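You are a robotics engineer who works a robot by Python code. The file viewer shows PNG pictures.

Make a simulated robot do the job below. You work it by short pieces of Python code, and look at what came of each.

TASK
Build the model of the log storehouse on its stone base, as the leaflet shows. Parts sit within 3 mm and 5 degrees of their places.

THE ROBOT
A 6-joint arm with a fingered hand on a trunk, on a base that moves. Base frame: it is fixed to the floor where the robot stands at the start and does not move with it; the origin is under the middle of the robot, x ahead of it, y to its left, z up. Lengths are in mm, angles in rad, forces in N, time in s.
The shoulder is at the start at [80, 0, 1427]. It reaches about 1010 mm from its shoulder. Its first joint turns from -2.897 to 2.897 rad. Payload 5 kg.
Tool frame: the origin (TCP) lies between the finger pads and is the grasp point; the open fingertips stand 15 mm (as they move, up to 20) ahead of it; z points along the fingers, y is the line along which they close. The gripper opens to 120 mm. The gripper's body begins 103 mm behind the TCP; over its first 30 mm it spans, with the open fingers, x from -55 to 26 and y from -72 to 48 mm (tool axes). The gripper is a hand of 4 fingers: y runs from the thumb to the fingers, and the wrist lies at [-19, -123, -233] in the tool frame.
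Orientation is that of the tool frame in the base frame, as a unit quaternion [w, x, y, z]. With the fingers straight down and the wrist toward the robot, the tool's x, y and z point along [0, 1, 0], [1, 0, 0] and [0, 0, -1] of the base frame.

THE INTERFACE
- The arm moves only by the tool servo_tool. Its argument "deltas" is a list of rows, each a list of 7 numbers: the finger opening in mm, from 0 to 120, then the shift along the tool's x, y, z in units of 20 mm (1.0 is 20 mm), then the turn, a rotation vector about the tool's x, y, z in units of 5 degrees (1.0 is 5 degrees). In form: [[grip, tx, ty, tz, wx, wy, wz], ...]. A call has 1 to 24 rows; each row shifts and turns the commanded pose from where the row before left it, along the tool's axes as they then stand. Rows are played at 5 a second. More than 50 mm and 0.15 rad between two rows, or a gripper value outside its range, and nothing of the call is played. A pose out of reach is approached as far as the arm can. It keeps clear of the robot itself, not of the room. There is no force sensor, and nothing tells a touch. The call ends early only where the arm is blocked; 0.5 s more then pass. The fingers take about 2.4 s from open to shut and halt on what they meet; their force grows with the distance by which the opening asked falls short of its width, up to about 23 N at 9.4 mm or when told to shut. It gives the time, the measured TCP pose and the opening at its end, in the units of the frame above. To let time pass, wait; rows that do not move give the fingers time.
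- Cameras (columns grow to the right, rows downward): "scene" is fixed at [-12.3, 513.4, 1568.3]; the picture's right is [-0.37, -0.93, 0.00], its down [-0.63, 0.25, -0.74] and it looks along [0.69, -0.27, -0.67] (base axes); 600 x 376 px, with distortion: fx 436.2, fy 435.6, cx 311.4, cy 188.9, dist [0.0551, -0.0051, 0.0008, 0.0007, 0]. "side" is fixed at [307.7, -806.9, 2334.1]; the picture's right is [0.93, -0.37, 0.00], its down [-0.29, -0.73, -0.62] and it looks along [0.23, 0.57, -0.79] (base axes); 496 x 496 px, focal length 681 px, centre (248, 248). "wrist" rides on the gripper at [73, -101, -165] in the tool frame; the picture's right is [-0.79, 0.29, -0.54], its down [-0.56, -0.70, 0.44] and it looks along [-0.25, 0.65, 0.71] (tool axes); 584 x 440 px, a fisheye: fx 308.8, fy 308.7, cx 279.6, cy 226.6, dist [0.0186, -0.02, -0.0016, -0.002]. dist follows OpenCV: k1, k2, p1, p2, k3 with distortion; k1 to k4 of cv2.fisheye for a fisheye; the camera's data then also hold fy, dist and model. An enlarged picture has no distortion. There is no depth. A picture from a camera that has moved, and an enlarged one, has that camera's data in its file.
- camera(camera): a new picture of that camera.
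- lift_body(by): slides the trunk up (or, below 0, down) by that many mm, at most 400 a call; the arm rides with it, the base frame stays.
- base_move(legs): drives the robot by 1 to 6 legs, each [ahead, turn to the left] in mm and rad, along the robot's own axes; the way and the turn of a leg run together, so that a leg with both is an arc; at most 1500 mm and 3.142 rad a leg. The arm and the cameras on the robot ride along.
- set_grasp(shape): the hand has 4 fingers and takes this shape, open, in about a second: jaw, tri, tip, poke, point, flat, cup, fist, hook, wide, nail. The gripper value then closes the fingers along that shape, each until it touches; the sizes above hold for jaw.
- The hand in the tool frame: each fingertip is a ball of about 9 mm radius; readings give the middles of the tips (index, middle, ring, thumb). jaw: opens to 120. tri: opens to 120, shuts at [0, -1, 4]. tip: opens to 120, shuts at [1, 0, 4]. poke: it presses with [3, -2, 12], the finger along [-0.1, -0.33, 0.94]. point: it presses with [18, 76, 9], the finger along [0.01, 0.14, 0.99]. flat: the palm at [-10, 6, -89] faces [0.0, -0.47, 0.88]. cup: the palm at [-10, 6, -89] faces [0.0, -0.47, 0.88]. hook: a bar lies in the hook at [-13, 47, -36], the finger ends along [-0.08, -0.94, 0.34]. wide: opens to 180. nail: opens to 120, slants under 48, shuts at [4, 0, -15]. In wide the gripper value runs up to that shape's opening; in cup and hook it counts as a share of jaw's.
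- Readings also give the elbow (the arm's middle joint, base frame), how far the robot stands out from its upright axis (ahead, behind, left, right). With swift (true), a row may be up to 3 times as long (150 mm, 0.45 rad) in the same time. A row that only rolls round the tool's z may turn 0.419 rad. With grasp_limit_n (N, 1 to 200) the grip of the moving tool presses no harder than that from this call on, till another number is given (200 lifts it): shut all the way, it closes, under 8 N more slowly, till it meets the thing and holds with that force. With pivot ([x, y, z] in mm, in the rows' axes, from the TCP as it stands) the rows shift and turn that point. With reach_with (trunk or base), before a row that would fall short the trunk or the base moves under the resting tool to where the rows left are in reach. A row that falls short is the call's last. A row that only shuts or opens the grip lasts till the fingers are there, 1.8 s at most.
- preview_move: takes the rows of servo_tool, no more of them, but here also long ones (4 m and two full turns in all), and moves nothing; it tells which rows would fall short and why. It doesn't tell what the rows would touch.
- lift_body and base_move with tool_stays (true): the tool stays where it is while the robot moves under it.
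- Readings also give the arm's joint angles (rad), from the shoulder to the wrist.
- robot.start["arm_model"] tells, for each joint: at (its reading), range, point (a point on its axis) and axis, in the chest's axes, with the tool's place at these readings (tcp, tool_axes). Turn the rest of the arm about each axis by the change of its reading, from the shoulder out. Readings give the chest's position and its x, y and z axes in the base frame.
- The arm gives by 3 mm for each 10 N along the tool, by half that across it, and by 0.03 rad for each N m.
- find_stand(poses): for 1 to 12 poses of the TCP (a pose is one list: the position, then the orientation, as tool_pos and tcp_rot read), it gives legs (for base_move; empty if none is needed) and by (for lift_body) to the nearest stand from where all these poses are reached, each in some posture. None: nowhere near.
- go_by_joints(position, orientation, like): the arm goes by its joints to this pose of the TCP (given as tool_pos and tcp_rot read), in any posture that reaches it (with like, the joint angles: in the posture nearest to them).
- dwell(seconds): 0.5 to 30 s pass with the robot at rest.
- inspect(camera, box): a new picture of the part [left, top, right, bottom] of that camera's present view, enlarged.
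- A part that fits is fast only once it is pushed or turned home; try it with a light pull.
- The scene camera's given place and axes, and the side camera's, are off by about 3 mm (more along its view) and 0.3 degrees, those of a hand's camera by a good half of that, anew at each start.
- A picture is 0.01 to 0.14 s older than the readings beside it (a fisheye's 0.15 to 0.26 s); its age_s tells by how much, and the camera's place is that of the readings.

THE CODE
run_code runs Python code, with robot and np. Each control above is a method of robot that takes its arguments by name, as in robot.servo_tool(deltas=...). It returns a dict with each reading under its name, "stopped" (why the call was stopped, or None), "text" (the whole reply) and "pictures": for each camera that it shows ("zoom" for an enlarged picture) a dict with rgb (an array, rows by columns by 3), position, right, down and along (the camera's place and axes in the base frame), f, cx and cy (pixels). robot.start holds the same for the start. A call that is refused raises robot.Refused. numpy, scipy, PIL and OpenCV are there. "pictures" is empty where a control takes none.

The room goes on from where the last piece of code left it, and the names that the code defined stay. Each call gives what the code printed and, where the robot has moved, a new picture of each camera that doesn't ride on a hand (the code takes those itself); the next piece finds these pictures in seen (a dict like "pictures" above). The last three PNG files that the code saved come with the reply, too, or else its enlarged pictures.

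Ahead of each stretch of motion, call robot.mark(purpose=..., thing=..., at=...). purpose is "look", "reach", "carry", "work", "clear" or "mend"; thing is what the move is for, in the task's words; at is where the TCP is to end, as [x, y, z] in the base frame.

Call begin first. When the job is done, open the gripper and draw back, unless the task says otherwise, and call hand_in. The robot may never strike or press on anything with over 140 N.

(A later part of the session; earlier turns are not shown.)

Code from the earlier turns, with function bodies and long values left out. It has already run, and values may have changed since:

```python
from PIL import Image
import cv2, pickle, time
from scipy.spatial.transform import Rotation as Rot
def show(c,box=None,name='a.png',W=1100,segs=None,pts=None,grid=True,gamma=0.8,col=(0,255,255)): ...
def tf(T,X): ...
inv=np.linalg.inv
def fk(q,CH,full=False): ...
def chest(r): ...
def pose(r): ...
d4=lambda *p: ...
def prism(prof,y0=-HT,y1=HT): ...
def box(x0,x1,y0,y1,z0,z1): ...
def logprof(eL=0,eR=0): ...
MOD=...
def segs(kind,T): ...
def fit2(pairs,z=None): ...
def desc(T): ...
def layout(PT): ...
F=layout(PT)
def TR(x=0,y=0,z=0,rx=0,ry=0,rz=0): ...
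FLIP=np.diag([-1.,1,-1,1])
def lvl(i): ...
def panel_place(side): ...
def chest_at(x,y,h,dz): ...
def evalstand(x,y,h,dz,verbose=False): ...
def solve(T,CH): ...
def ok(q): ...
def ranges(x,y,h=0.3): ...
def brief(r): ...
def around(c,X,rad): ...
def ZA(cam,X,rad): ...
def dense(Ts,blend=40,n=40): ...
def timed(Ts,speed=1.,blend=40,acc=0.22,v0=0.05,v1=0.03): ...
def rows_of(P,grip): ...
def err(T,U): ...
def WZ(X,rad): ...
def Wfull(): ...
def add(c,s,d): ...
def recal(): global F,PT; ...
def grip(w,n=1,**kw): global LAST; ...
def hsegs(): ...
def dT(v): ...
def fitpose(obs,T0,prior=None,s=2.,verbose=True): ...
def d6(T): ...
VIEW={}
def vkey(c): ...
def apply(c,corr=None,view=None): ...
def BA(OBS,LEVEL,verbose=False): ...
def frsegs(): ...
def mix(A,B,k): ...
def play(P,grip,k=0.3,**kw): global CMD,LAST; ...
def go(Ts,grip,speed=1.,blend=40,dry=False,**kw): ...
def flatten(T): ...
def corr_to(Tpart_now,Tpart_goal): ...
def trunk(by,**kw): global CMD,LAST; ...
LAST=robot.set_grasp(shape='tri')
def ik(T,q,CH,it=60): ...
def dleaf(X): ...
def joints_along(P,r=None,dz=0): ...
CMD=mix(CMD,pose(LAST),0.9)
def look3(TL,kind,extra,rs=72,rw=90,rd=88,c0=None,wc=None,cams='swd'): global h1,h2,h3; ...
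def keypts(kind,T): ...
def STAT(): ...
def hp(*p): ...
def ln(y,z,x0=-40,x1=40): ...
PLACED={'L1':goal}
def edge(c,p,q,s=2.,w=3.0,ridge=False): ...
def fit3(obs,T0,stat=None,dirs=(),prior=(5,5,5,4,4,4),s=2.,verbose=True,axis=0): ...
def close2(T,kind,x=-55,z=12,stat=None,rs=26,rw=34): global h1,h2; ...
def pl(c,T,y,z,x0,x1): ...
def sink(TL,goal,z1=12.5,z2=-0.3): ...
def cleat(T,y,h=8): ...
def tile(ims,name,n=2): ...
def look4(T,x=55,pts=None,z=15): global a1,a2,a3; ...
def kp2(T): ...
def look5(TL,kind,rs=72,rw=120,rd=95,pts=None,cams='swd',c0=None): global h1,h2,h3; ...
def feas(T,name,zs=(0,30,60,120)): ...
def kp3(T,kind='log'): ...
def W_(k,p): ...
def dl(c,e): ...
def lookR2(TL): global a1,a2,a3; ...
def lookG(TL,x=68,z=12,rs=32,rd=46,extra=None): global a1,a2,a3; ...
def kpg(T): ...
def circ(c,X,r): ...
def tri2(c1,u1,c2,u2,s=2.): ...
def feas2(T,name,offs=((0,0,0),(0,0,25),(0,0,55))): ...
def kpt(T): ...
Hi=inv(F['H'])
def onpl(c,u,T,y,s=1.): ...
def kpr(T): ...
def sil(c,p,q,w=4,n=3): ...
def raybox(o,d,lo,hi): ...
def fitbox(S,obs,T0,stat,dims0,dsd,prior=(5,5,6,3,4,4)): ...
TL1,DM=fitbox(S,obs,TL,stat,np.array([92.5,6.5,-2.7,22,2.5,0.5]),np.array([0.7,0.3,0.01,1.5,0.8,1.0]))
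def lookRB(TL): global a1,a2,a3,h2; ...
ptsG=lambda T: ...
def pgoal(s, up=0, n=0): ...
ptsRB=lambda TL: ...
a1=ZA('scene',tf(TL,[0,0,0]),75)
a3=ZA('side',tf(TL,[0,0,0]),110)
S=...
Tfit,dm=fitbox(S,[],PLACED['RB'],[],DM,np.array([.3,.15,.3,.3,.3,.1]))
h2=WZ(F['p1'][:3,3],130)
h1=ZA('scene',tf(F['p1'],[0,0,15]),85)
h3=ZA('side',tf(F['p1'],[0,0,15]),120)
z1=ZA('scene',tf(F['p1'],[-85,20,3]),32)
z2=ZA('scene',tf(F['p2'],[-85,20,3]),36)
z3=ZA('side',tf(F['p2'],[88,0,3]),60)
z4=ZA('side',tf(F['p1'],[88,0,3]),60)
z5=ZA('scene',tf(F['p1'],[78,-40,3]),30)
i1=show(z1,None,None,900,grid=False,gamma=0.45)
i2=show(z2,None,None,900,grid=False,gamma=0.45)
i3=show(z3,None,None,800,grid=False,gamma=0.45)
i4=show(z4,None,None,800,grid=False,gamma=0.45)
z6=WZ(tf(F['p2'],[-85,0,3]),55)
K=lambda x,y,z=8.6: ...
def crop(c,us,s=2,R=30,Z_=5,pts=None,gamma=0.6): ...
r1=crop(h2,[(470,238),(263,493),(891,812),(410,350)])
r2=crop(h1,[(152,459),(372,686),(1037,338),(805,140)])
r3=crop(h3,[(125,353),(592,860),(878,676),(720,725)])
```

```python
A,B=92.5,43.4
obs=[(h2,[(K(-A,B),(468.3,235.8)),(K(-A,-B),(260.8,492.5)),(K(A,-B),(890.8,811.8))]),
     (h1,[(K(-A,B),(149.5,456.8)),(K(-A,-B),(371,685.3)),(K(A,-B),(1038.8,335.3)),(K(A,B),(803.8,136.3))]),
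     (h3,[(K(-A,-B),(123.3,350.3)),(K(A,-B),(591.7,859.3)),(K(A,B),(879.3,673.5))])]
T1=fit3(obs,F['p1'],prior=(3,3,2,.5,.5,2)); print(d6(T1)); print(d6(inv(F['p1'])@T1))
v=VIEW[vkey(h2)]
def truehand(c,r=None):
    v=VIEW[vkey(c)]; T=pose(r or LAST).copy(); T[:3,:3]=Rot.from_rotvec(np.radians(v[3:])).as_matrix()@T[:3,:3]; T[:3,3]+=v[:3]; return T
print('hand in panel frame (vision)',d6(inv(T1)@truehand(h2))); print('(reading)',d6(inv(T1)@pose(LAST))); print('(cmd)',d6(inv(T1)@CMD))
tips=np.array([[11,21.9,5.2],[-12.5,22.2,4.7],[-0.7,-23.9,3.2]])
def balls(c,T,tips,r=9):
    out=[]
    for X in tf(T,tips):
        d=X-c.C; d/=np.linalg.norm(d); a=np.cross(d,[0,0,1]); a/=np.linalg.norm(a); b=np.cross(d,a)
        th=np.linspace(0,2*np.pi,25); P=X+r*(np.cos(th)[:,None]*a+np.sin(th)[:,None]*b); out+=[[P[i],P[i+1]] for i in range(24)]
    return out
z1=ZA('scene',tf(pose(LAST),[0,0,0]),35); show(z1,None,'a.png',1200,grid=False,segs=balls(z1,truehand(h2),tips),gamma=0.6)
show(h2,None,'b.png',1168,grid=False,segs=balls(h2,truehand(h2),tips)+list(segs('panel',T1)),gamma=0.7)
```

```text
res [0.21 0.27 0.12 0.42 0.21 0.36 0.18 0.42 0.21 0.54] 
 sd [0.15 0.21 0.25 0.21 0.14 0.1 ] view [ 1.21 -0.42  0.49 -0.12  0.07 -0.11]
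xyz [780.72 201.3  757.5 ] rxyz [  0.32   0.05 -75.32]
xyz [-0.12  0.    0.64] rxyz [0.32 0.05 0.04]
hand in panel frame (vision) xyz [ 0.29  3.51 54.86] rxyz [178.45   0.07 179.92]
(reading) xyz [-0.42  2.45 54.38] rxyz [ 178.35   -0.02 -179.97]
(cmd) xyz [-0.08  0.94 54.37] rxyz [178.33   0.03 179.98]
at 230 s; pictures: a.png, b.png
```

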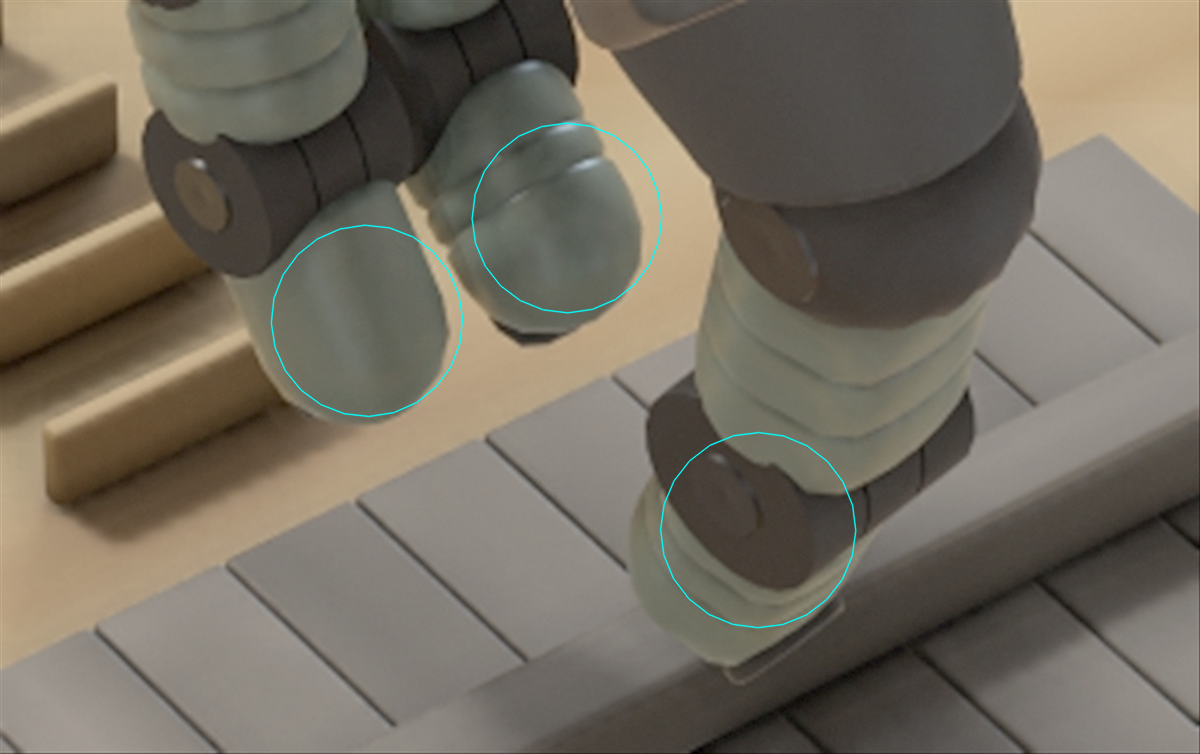

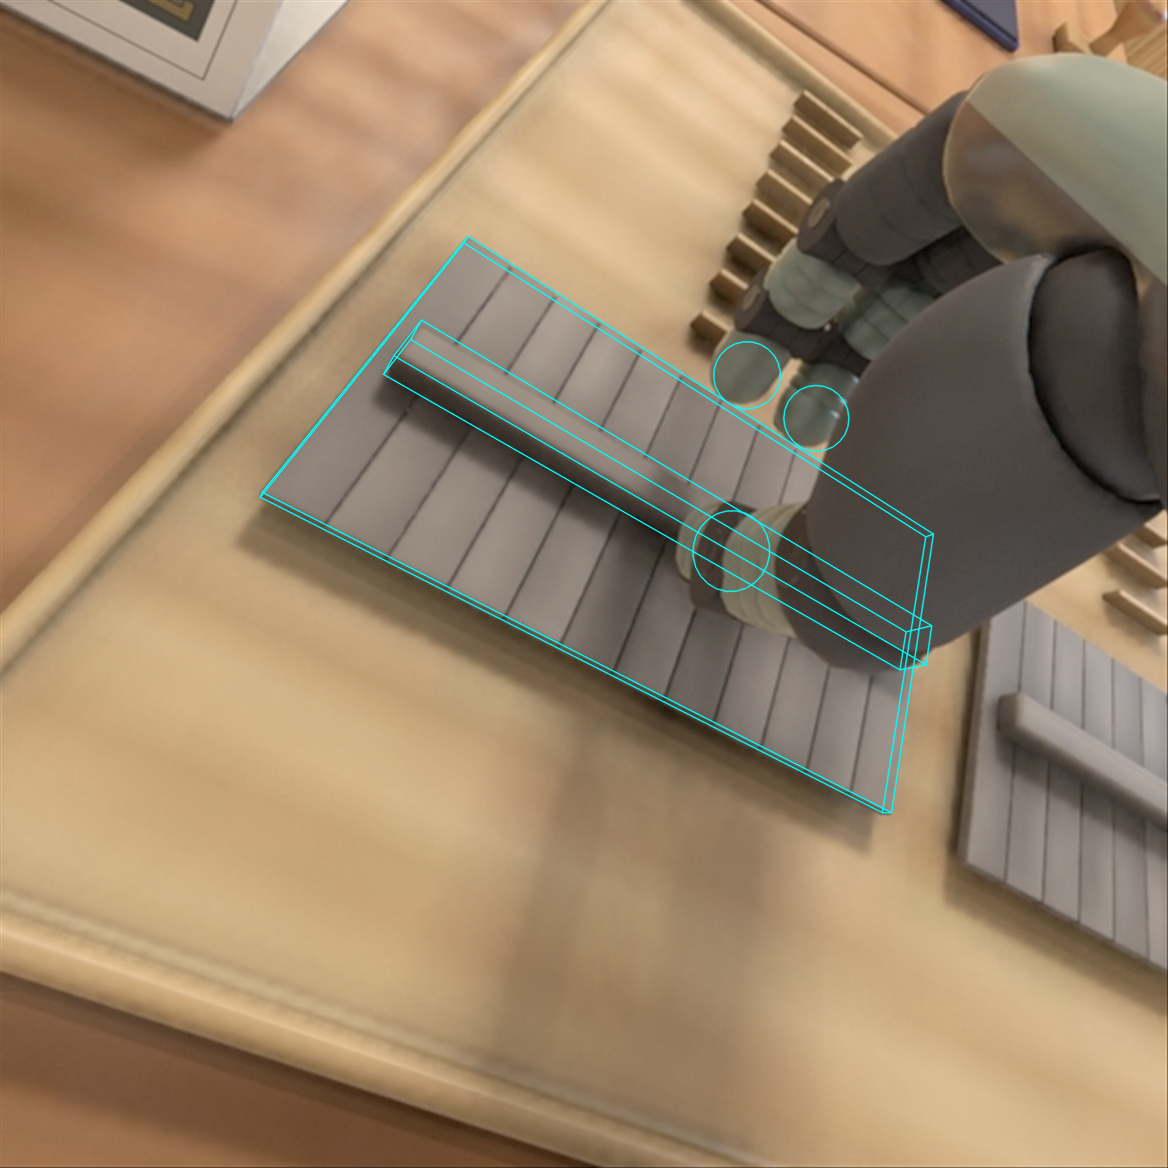

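```python
z2=WZ(tf(pose(LAST),[0,0,5]),40); show(z2,None,'b.png',1168,grid=False,segs=balls(z2,truehand(h2),tips),gamma=0.7)
z3=ZA('side',tf(pose(LAST),[0,0,5]),45); show(z3,None,'c.png',992,grid=False,segs=balls(z3,truehand(h2),tips),gamma=0.7)
for u1,u2 in [((355,330),(743,370)),((548,238),(808,412))]:
    X,e=tri2(z1,u1,h2,u2); print(tf(inv(T1),X),e,'tool',tf(inv(truehand(h2)),X))
```

```text
[-11.39  26.99  48.65] 0.7436562413123662 tool [11.72 23.29  6.84]
[12.74 29.35 45.89] 0.8115250912148878 tool [-12.4   25.61   9.69]
at 230 s; pictures: b.png, c.png
```

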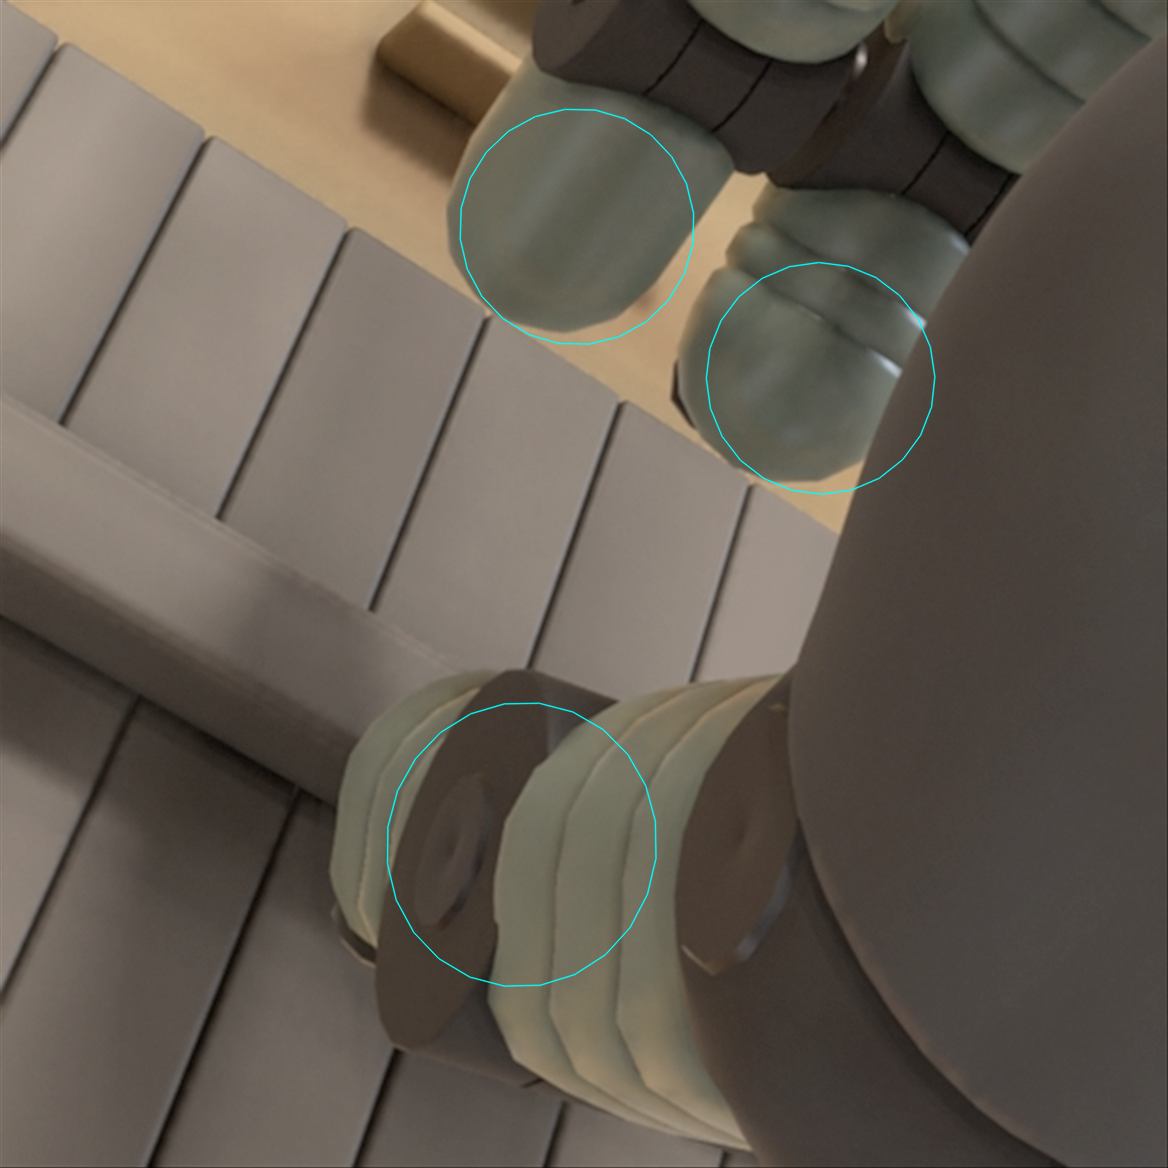

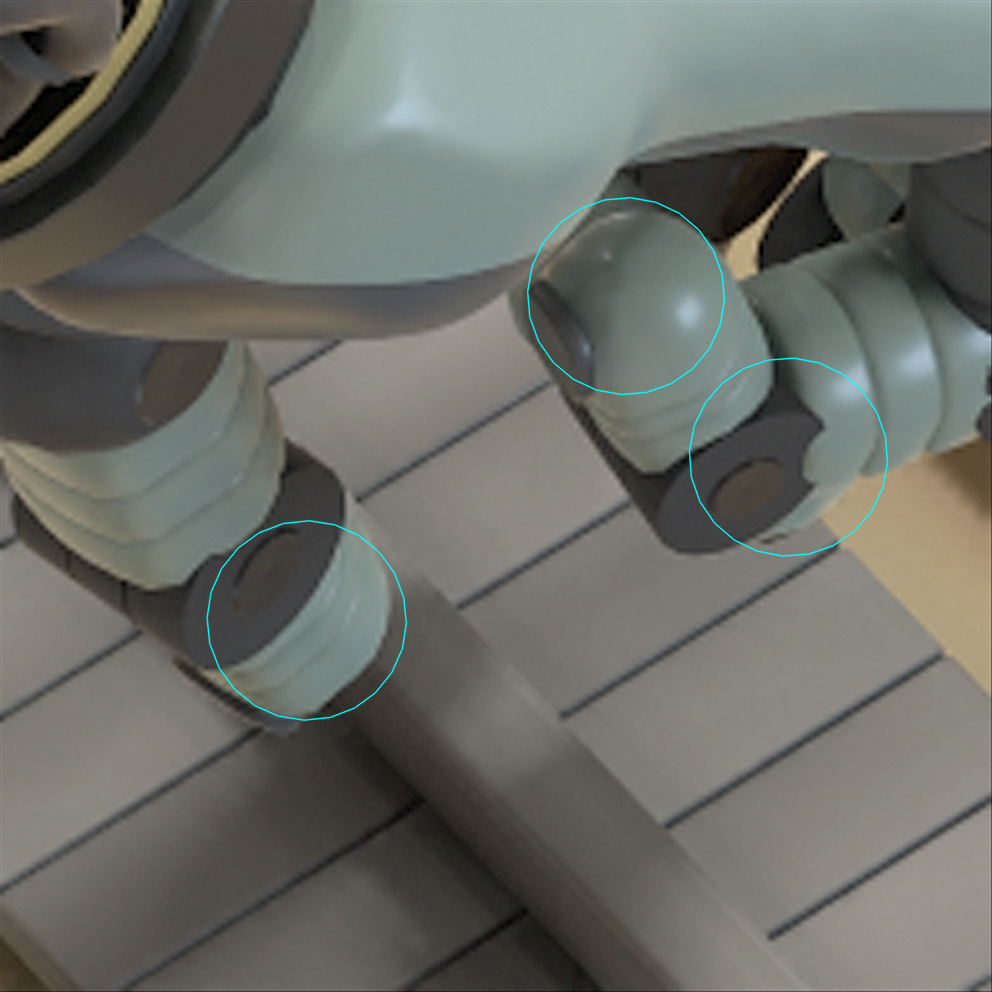

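```python
for u1,u2 in [((733,684),(177,664)),((845,607),(283,735))]:
    X,e=tri2(z1,u1,z3,u2); print(tf(inv(T1),X),e,'tool',tf(inv(truehand(h2)),X))
X,e=tri2(z1,(527,345),z3,(772,542)); print('mid nail',tf(inv(T1),X),e,'tool',tf(inv(truehand(h2)),X))
X,e=tri2(z2,(357,955),z3,(177,664)); print('thumb nail',tf(inv(T1),X),e,'tool',tf(inv(truehand(h2)),X))
```

```text
[ -7.49 -28.27  41.92] 0.6075881304356721 tool [  7.76 -32.13  12.06]
[  5.92 -26.87  43.78] 0.6247904897717921 tool [ -5.66 -30.66  10.27]
mid nail [ 9.93 27.34 34.27] 1.6303385946524782 tool [-9.58 23.28 21.24]
thumb nail [ -5.22 -30.18  45.67] 0.06898839046039935 tool [  5.48 -33.94   8.27]
at 230 s; pictures: none, as the robot has not moved
```

```python
F['p1']=T1
Gp=TR(z=22.6)@TR(rx=2)@FLIP
Tg=CMD@inv(truehand(h2))@(T1@Gp)
print(d6(inv(T1)@Tg))
go([TR(z=16)@Tg,Tg],24,speed=0.5,blend=10)
def lookP(TP,rs=85,rw=125,rd=120):
    global h1,h2,h3
    h2=WZ(TP[:3,3],rw); show(h2,None,'b.png',1168,grid=False,pts=keypts('panel',TP),gamma=0.7)
    h1=ZA('scene',tf(TP,[0,0,10]),rs); show(h1,None,'a.png',1200,grid=False,pts=keypts('panel',TP),gamma=0.7)
    h3=ZA('side',tf(TP,[0,0,10]),rd); show(h3,None,'c.png',992,grid=False,pts=keypts('panel',TP),gamma=0.7)
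lookP(T1); print('(reading)',d6(inv(T1)@pose(LAST)))
```

```text
xyz [-0.39 -2.5  22.1 ] rxyz [ 177.88   -0.04 -179.93]
rows 4 unreached 0 elbow 1.42..1.52 pitch -0.90..-0.79 roll 0.17..0.19 leaflet 148
t 231.2 stop None pos [779.8, 202.4, 783.3] w 24.3 q [-0.407, 0.031, 0.0, 1.456, -0.122, -0.817, 0.199] trunk [-762.0, 78.0] base [220.5, 3.2, -0.006]
  tips [[10.0, 21.2, 4.8], [-12.7, 20.5, 5.9], [-32.3, -7.7, -65.0], [0.1, -21.8, 3.0]]
  off aim: dp [1.71 1.41 3.71] drot(deg) [-0.14  0.45  0.05]
(reading) xyz [-1.32 -0.47 25.8 ] rxyz [ 178.35   -0.02 -179.88]
at 231 s; pictures: scene, side, b.png, a.png, c.png
```

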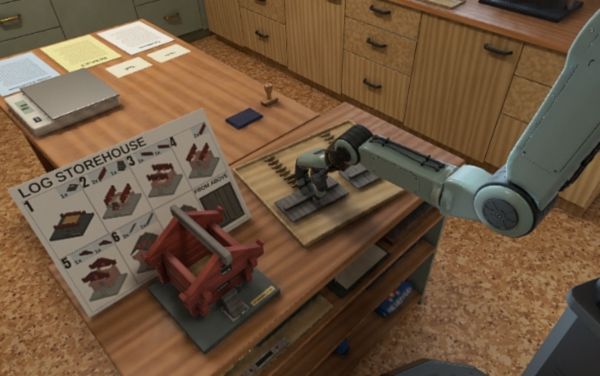

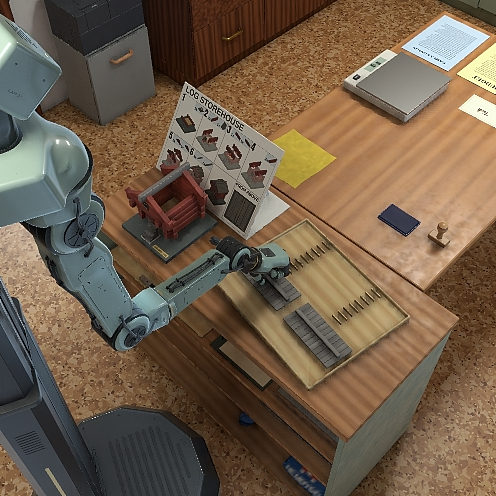

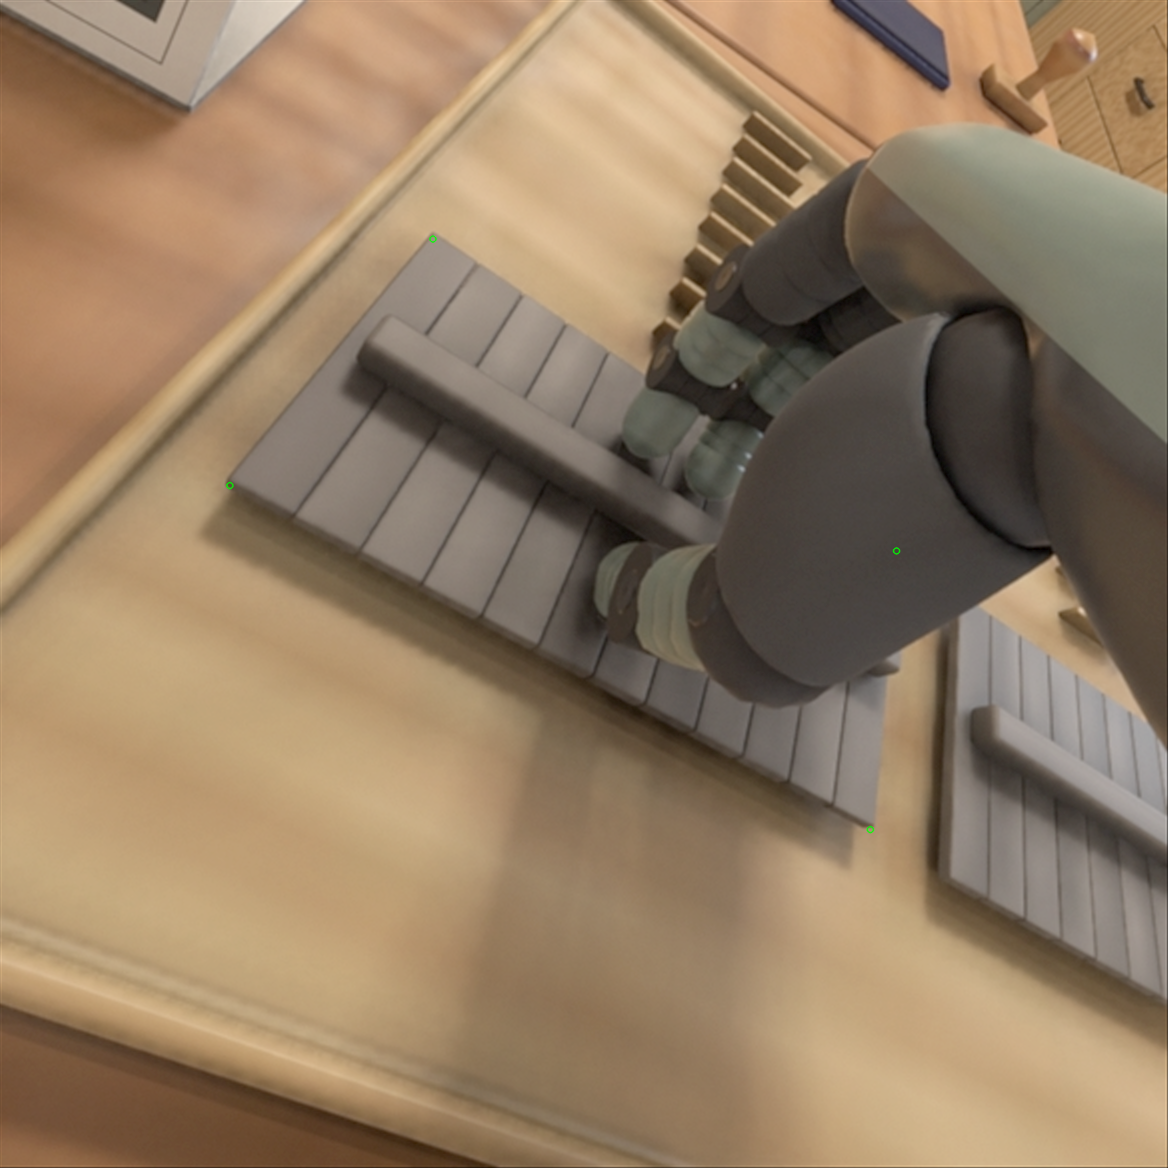

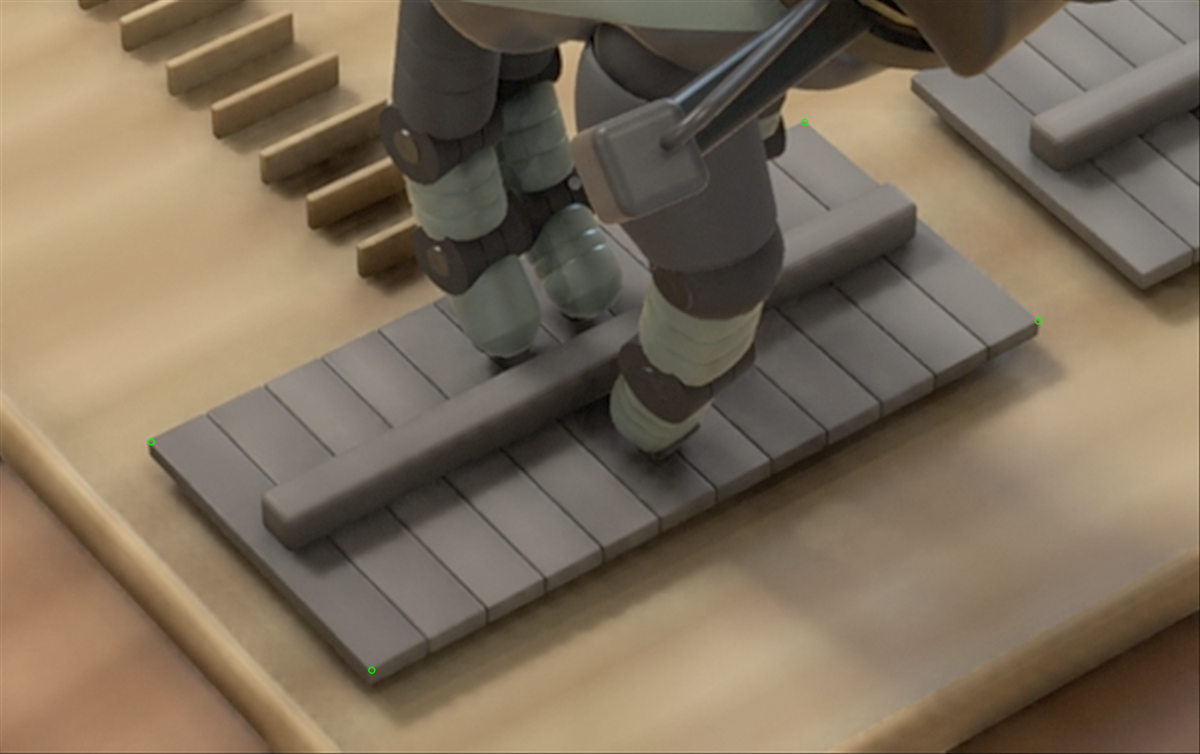

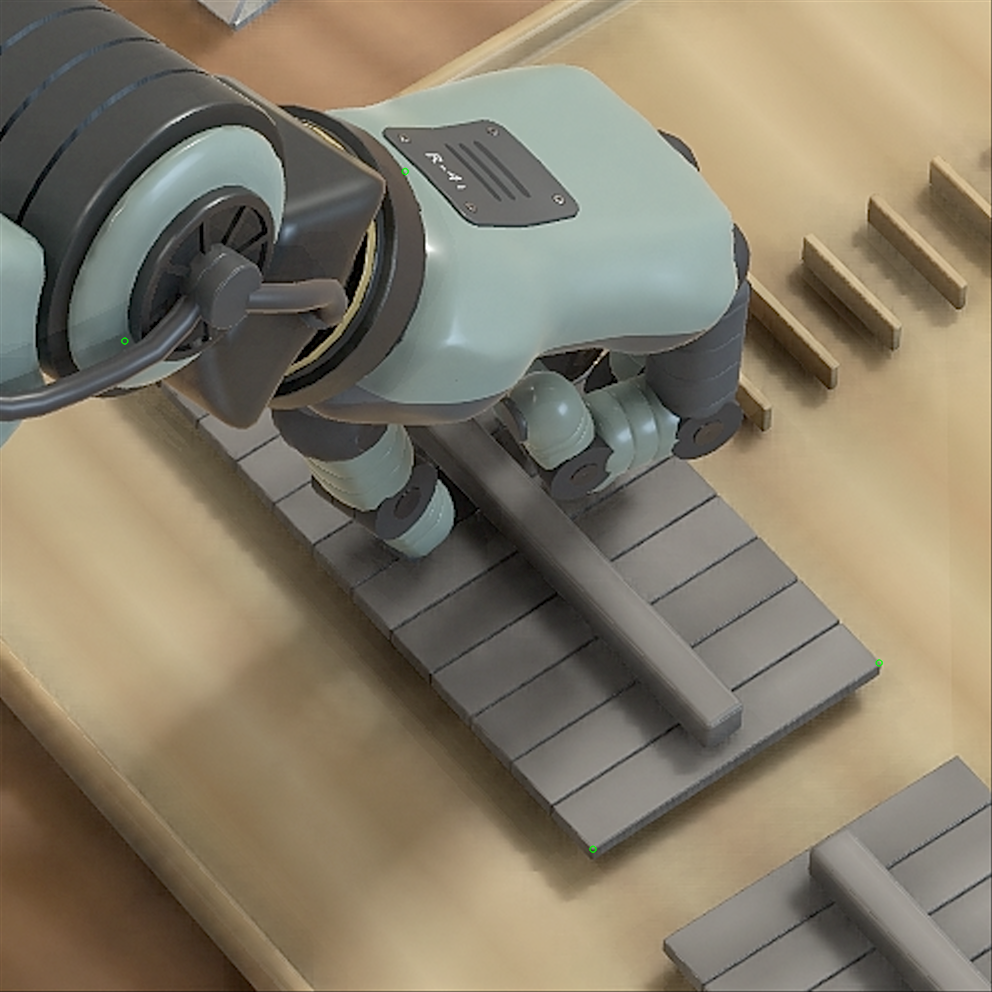

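```python
def corner(c,e1,e2):
    l1=np.cross([*e1[1],1],[*e1[2],1]); l2=np.cross([*e2[1],1],[*e2[2],1]); x=np.cross(l1,l2); return x[:2]/x[2]
r1=crop(h2,[(433,236),(230,484),(872,826),(380,335)])
Image.fromarray(r1).save('a.png')
z1=ZA('scene',tf(pose(LAST),[0,0,8]),30); show(z1,None,'b.png',1200,grid=False,gamma=0.45)
z3=ZA('side',tf(pose(LAST),[0,0,8]),42); show(z3,None,'c.png',992,grid=False,gamma=0.45)
```

```text
at 231 s; pictures: a.png, b.png, c.png
```

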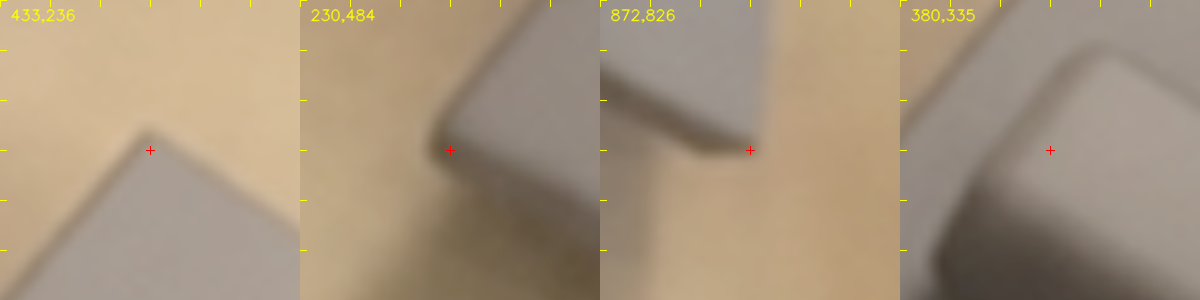

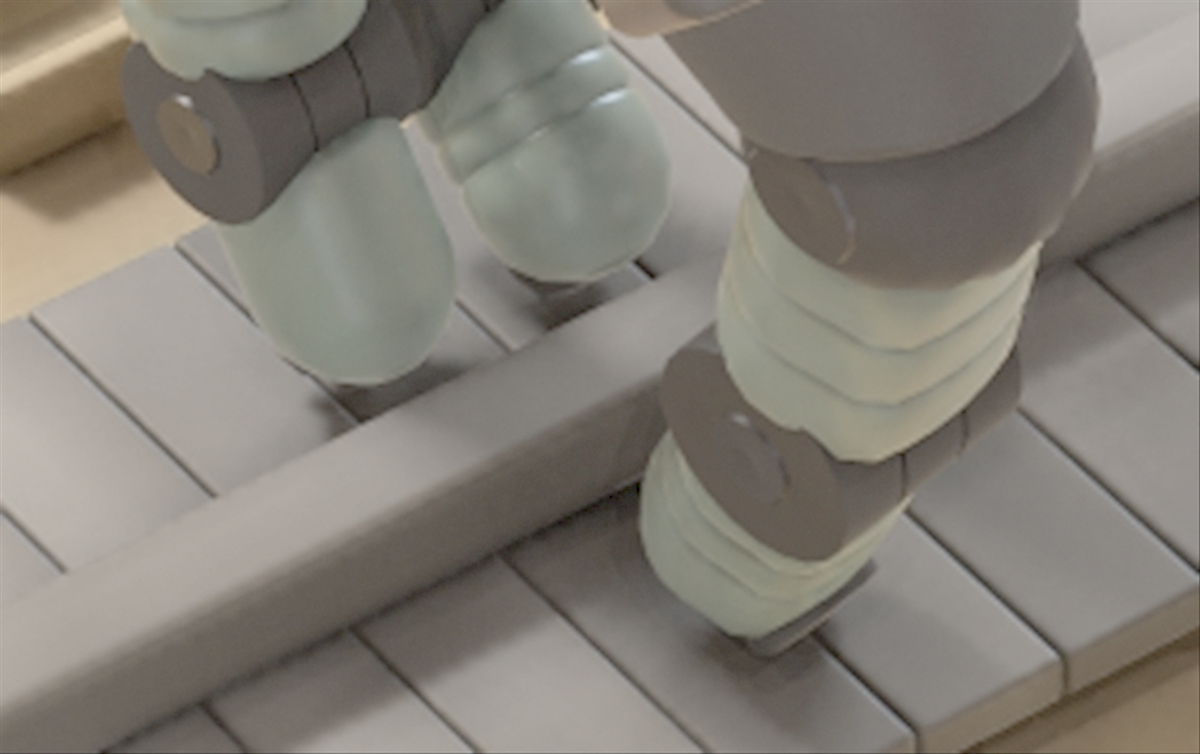

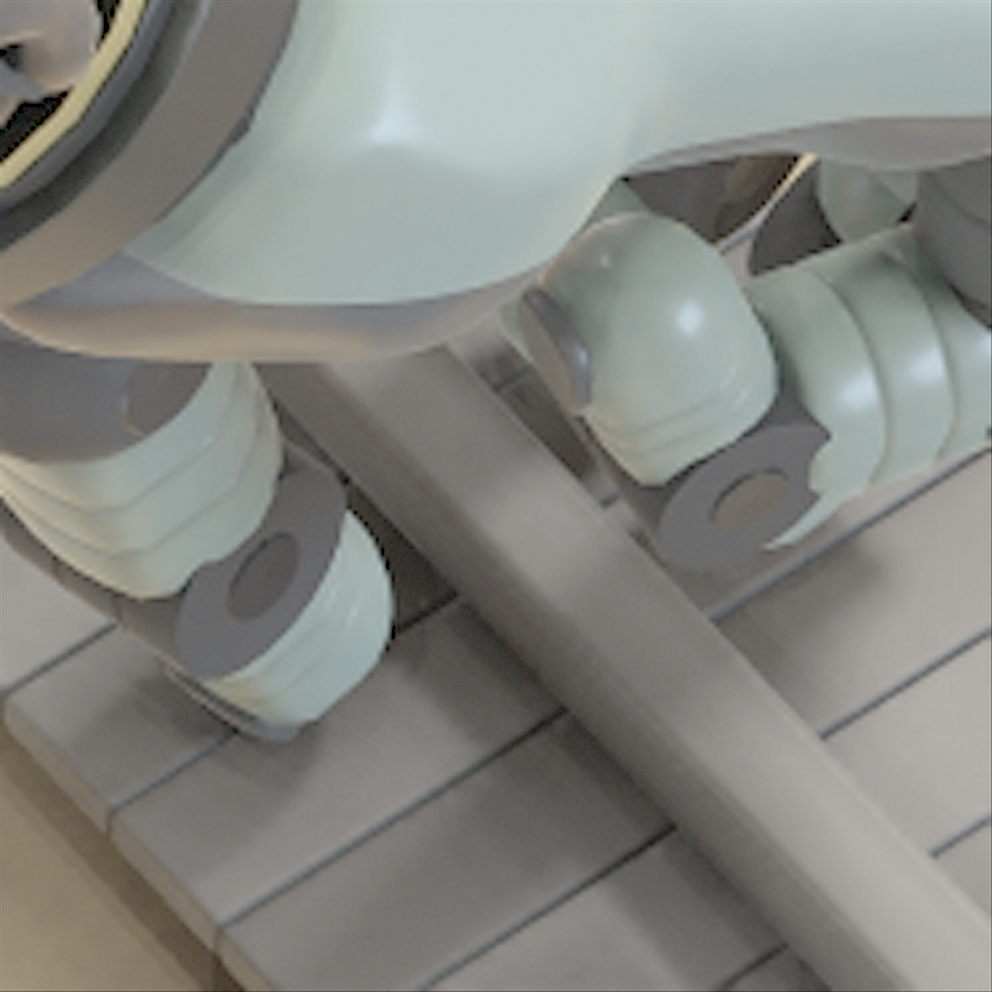

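```python
st=[(h2,[(tf(T1,K(-A,B)),(432.7,231.3)),(tf(T1,K(-A,-B)),(227,482.3)),(tf(T1,K(A,-B)),(873.3,825.5))])]
fit3([],T1,stat=st)
print('hand in panel frame (vision)',d6(inv(T1)@truehand(h2))); print('cmd',d6(inv(T1)@CMD))
for u1,u2 in [((760,660),(165,662)),((877,568),(283,742))]:
    X,e=tri2(z1,u1,z3,u2); print(tf(inv(T1),X),e,'tool',tf(inv(truehand(h2)),X))
tips=np.array([[10.3,20.9,5.0],[-12.6,20.8,5.3],[-0.2,-21.8,3.1]])
show(z1,None,'b.png',1200,grid=False,gamma=0.5,segs=balls(z1,truehand(h2),tips)+list(segs('panel',T1)))
```

```text
res [0.27 0.3  0.09] 
 sd [5. 5. 5. 4. 4. 4.] view [ 0.07 -0.68 -2.16 -0.19  0.18 -0.25]
hand in panel frame (vision) xyz [-0.65 -0.59 23.64] rxyz [178.57   0.12 179.87]
cmd xyz [-0.67 -1.89 23.21] rxyz [ 178.02   -0.04 -179.92]
[ -7.78 -31.66  12.33] 0.12471369319854461 tool [  7.09 -31.36  10.52]
[  6.04 -29.42  13.66] 0.32900615957627366 tool [ -6.73 -29.06   9.27]
at 231 s; pictures: b.png
```

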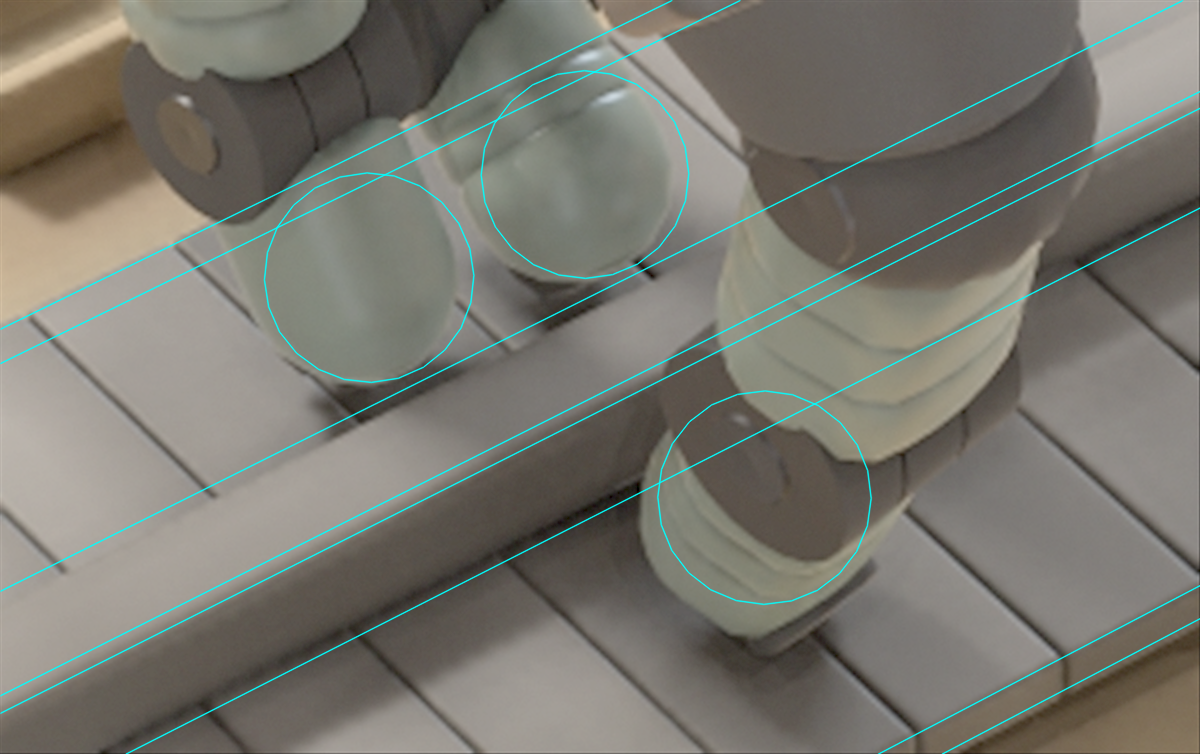

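```python
Tg=TR(z=-1.7)@CMD
play([CMD,Tg],24,k=0)
grip(0,grasp_limit_n=8)
z1=ZA('scene',tf(pose(LAST),[0,0,8]),30); show(z1,None,'a.png',1200,grid=False,gamma=0.45,segs=segs('panel',T1))
z3=ZA('side',tf(pose(LAST),[0,0,8]),42); show(z3,None,'c.png',992,grid=False,gamma=0.45,segs=segs('panel',T1))
h2=WZ(T1[:3,3],125); show(h2,None,'b.png',1168,grid=False,pts=keypts('panel',T1),gamma=0.7)
print('(reading)',d6(inv(T1)@pose(LAST)))
```

```text
t 232.1 stop None pos [779.7, 204.5, 782.6] w 21.5 q [-0.408, 0.033, 0.0, 1.456, -0.124, -0.817, 0.201] trunk [-762.0, 78.0] base [220.5, 3.2, -0.006]
  tips [[10.0, 21.2, 4.8], [-12.7, 20.5, 5.9], [-32.3, -7.7, -65.0], [-0.3, -21.8, 4.1]]
  off aim: dp [1.1  3.08 3.6 ] drot(deg) [-0.07  0.15 -0.12]
t 233.2 stop None pos [779.4, 204.5, 782.7] w 5.6 q [-0.408, 0.031, 0.0, 1.457, -0.126, -0.817, 0.201] trunk [-762.0, 78.0] base [220.5, 3.2, -0.006]
  tips [[11.1, 16.1, 4.8], [-10.5, 16.0, 4.8], [-32.3, -7.7, -65.0], [-0.4, -13.1, 4.7]]
(reading) xyz [-3.45 -0.33 25.2 ] rxyz [ 178.19   -0.   -179.88]
at 233 s; pictures: scene, side, a.png, c.png, b.png
```

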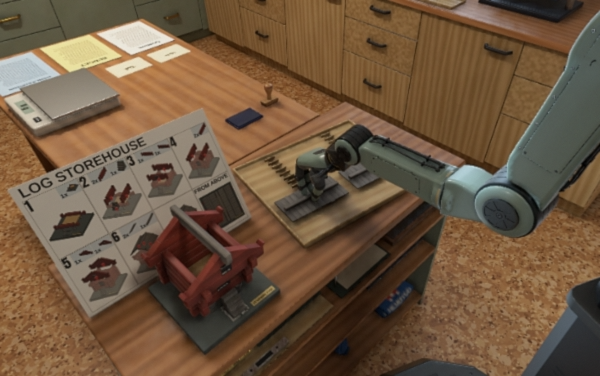

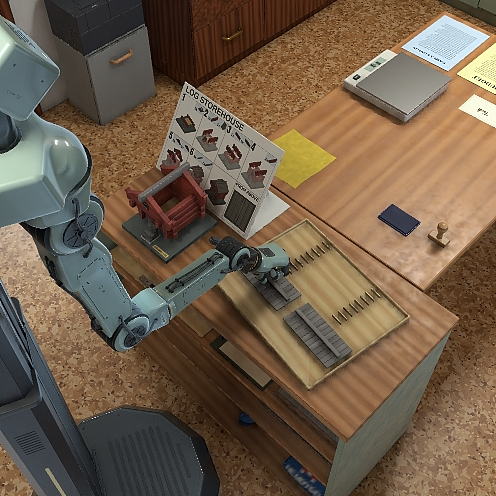

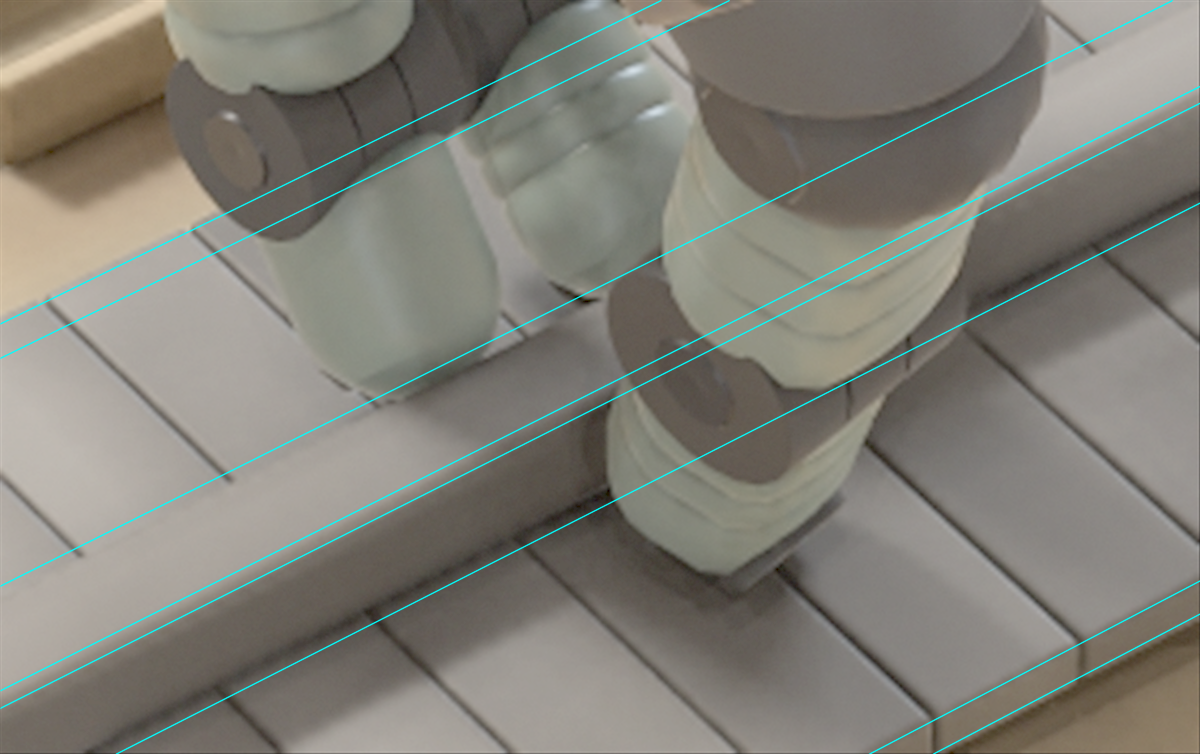

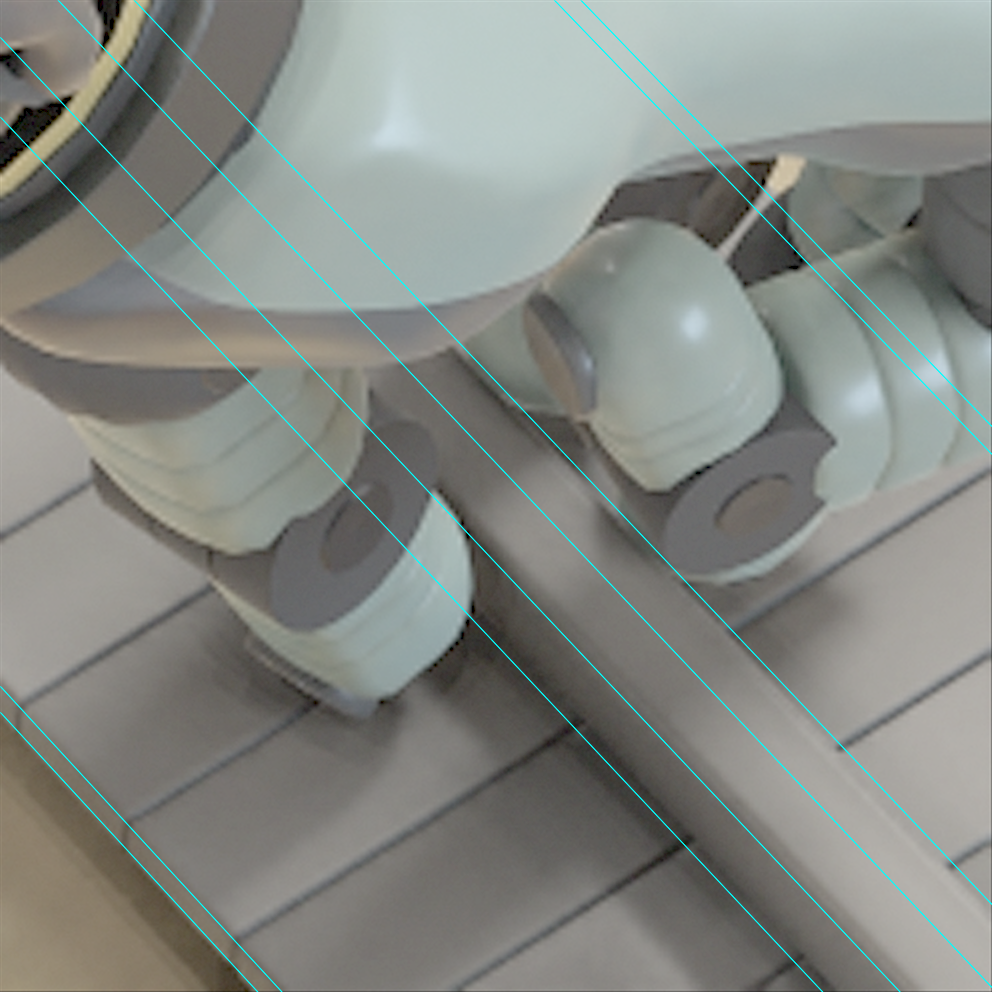

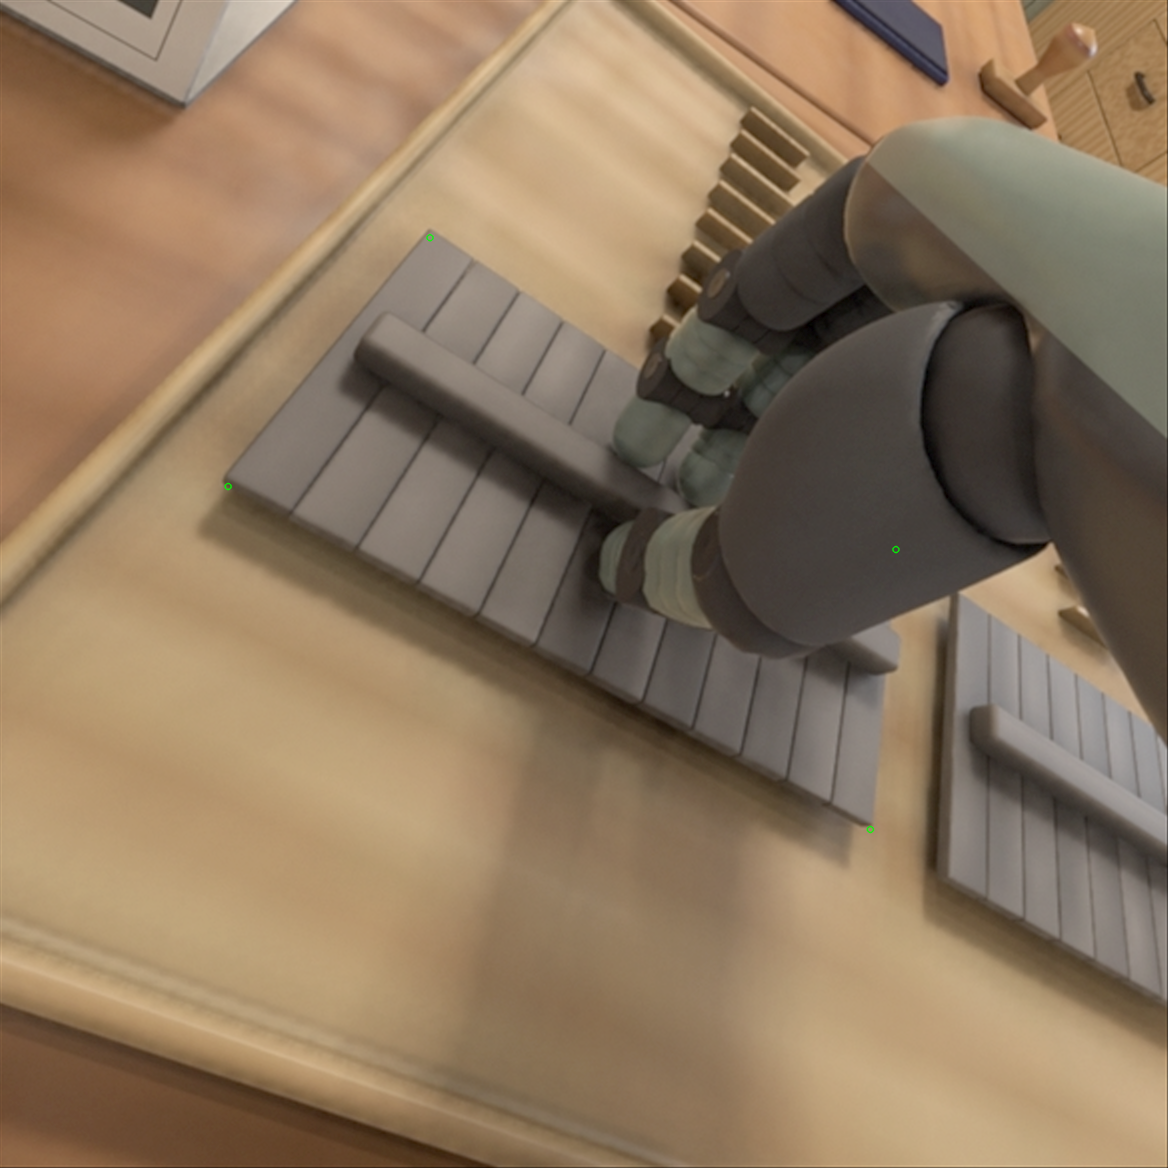

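```python
INH=inv(CMD)@T1; HELD=('panel',INH)
G1=pgoal(-1)
robot.mark(purpose='carry',thing='left roof panel',at=[float(v) for v in (G1@inv(INH))[:3,3]])
hg=h2
go([TR(z=35)@CMD],0,speed=0.35)
TP=CMD@INH
lookP(TP)
```

```text
rows 4 unreached 0 elbow 1.42..1.54 pitch -0.90..-0.80 roll 0.17..0.18 leaflet 74
t 234.5 stop None pos [778.7, 202.8, 812.8] w 6.8 q [-0.41, 0.017, 0.0, 1.56, -0.12, -0.901, 0.188] trunk [-762.0, 78.0] base [220.5, 3.2, -0.006]
  tips [[11.5, 15.3, 5.4], [-10.9, 15.3, 5.3], [-33.3, -7.3, -77.5], [-0.2, -10.8, 3.4]]
  off aim: dp [ 0.1   1.38 -1.2 ] drot(deg) [-0.19 -0.19 -0.13]
at 234 s; pictures: scene, side, b.png, a.png, c.png
```

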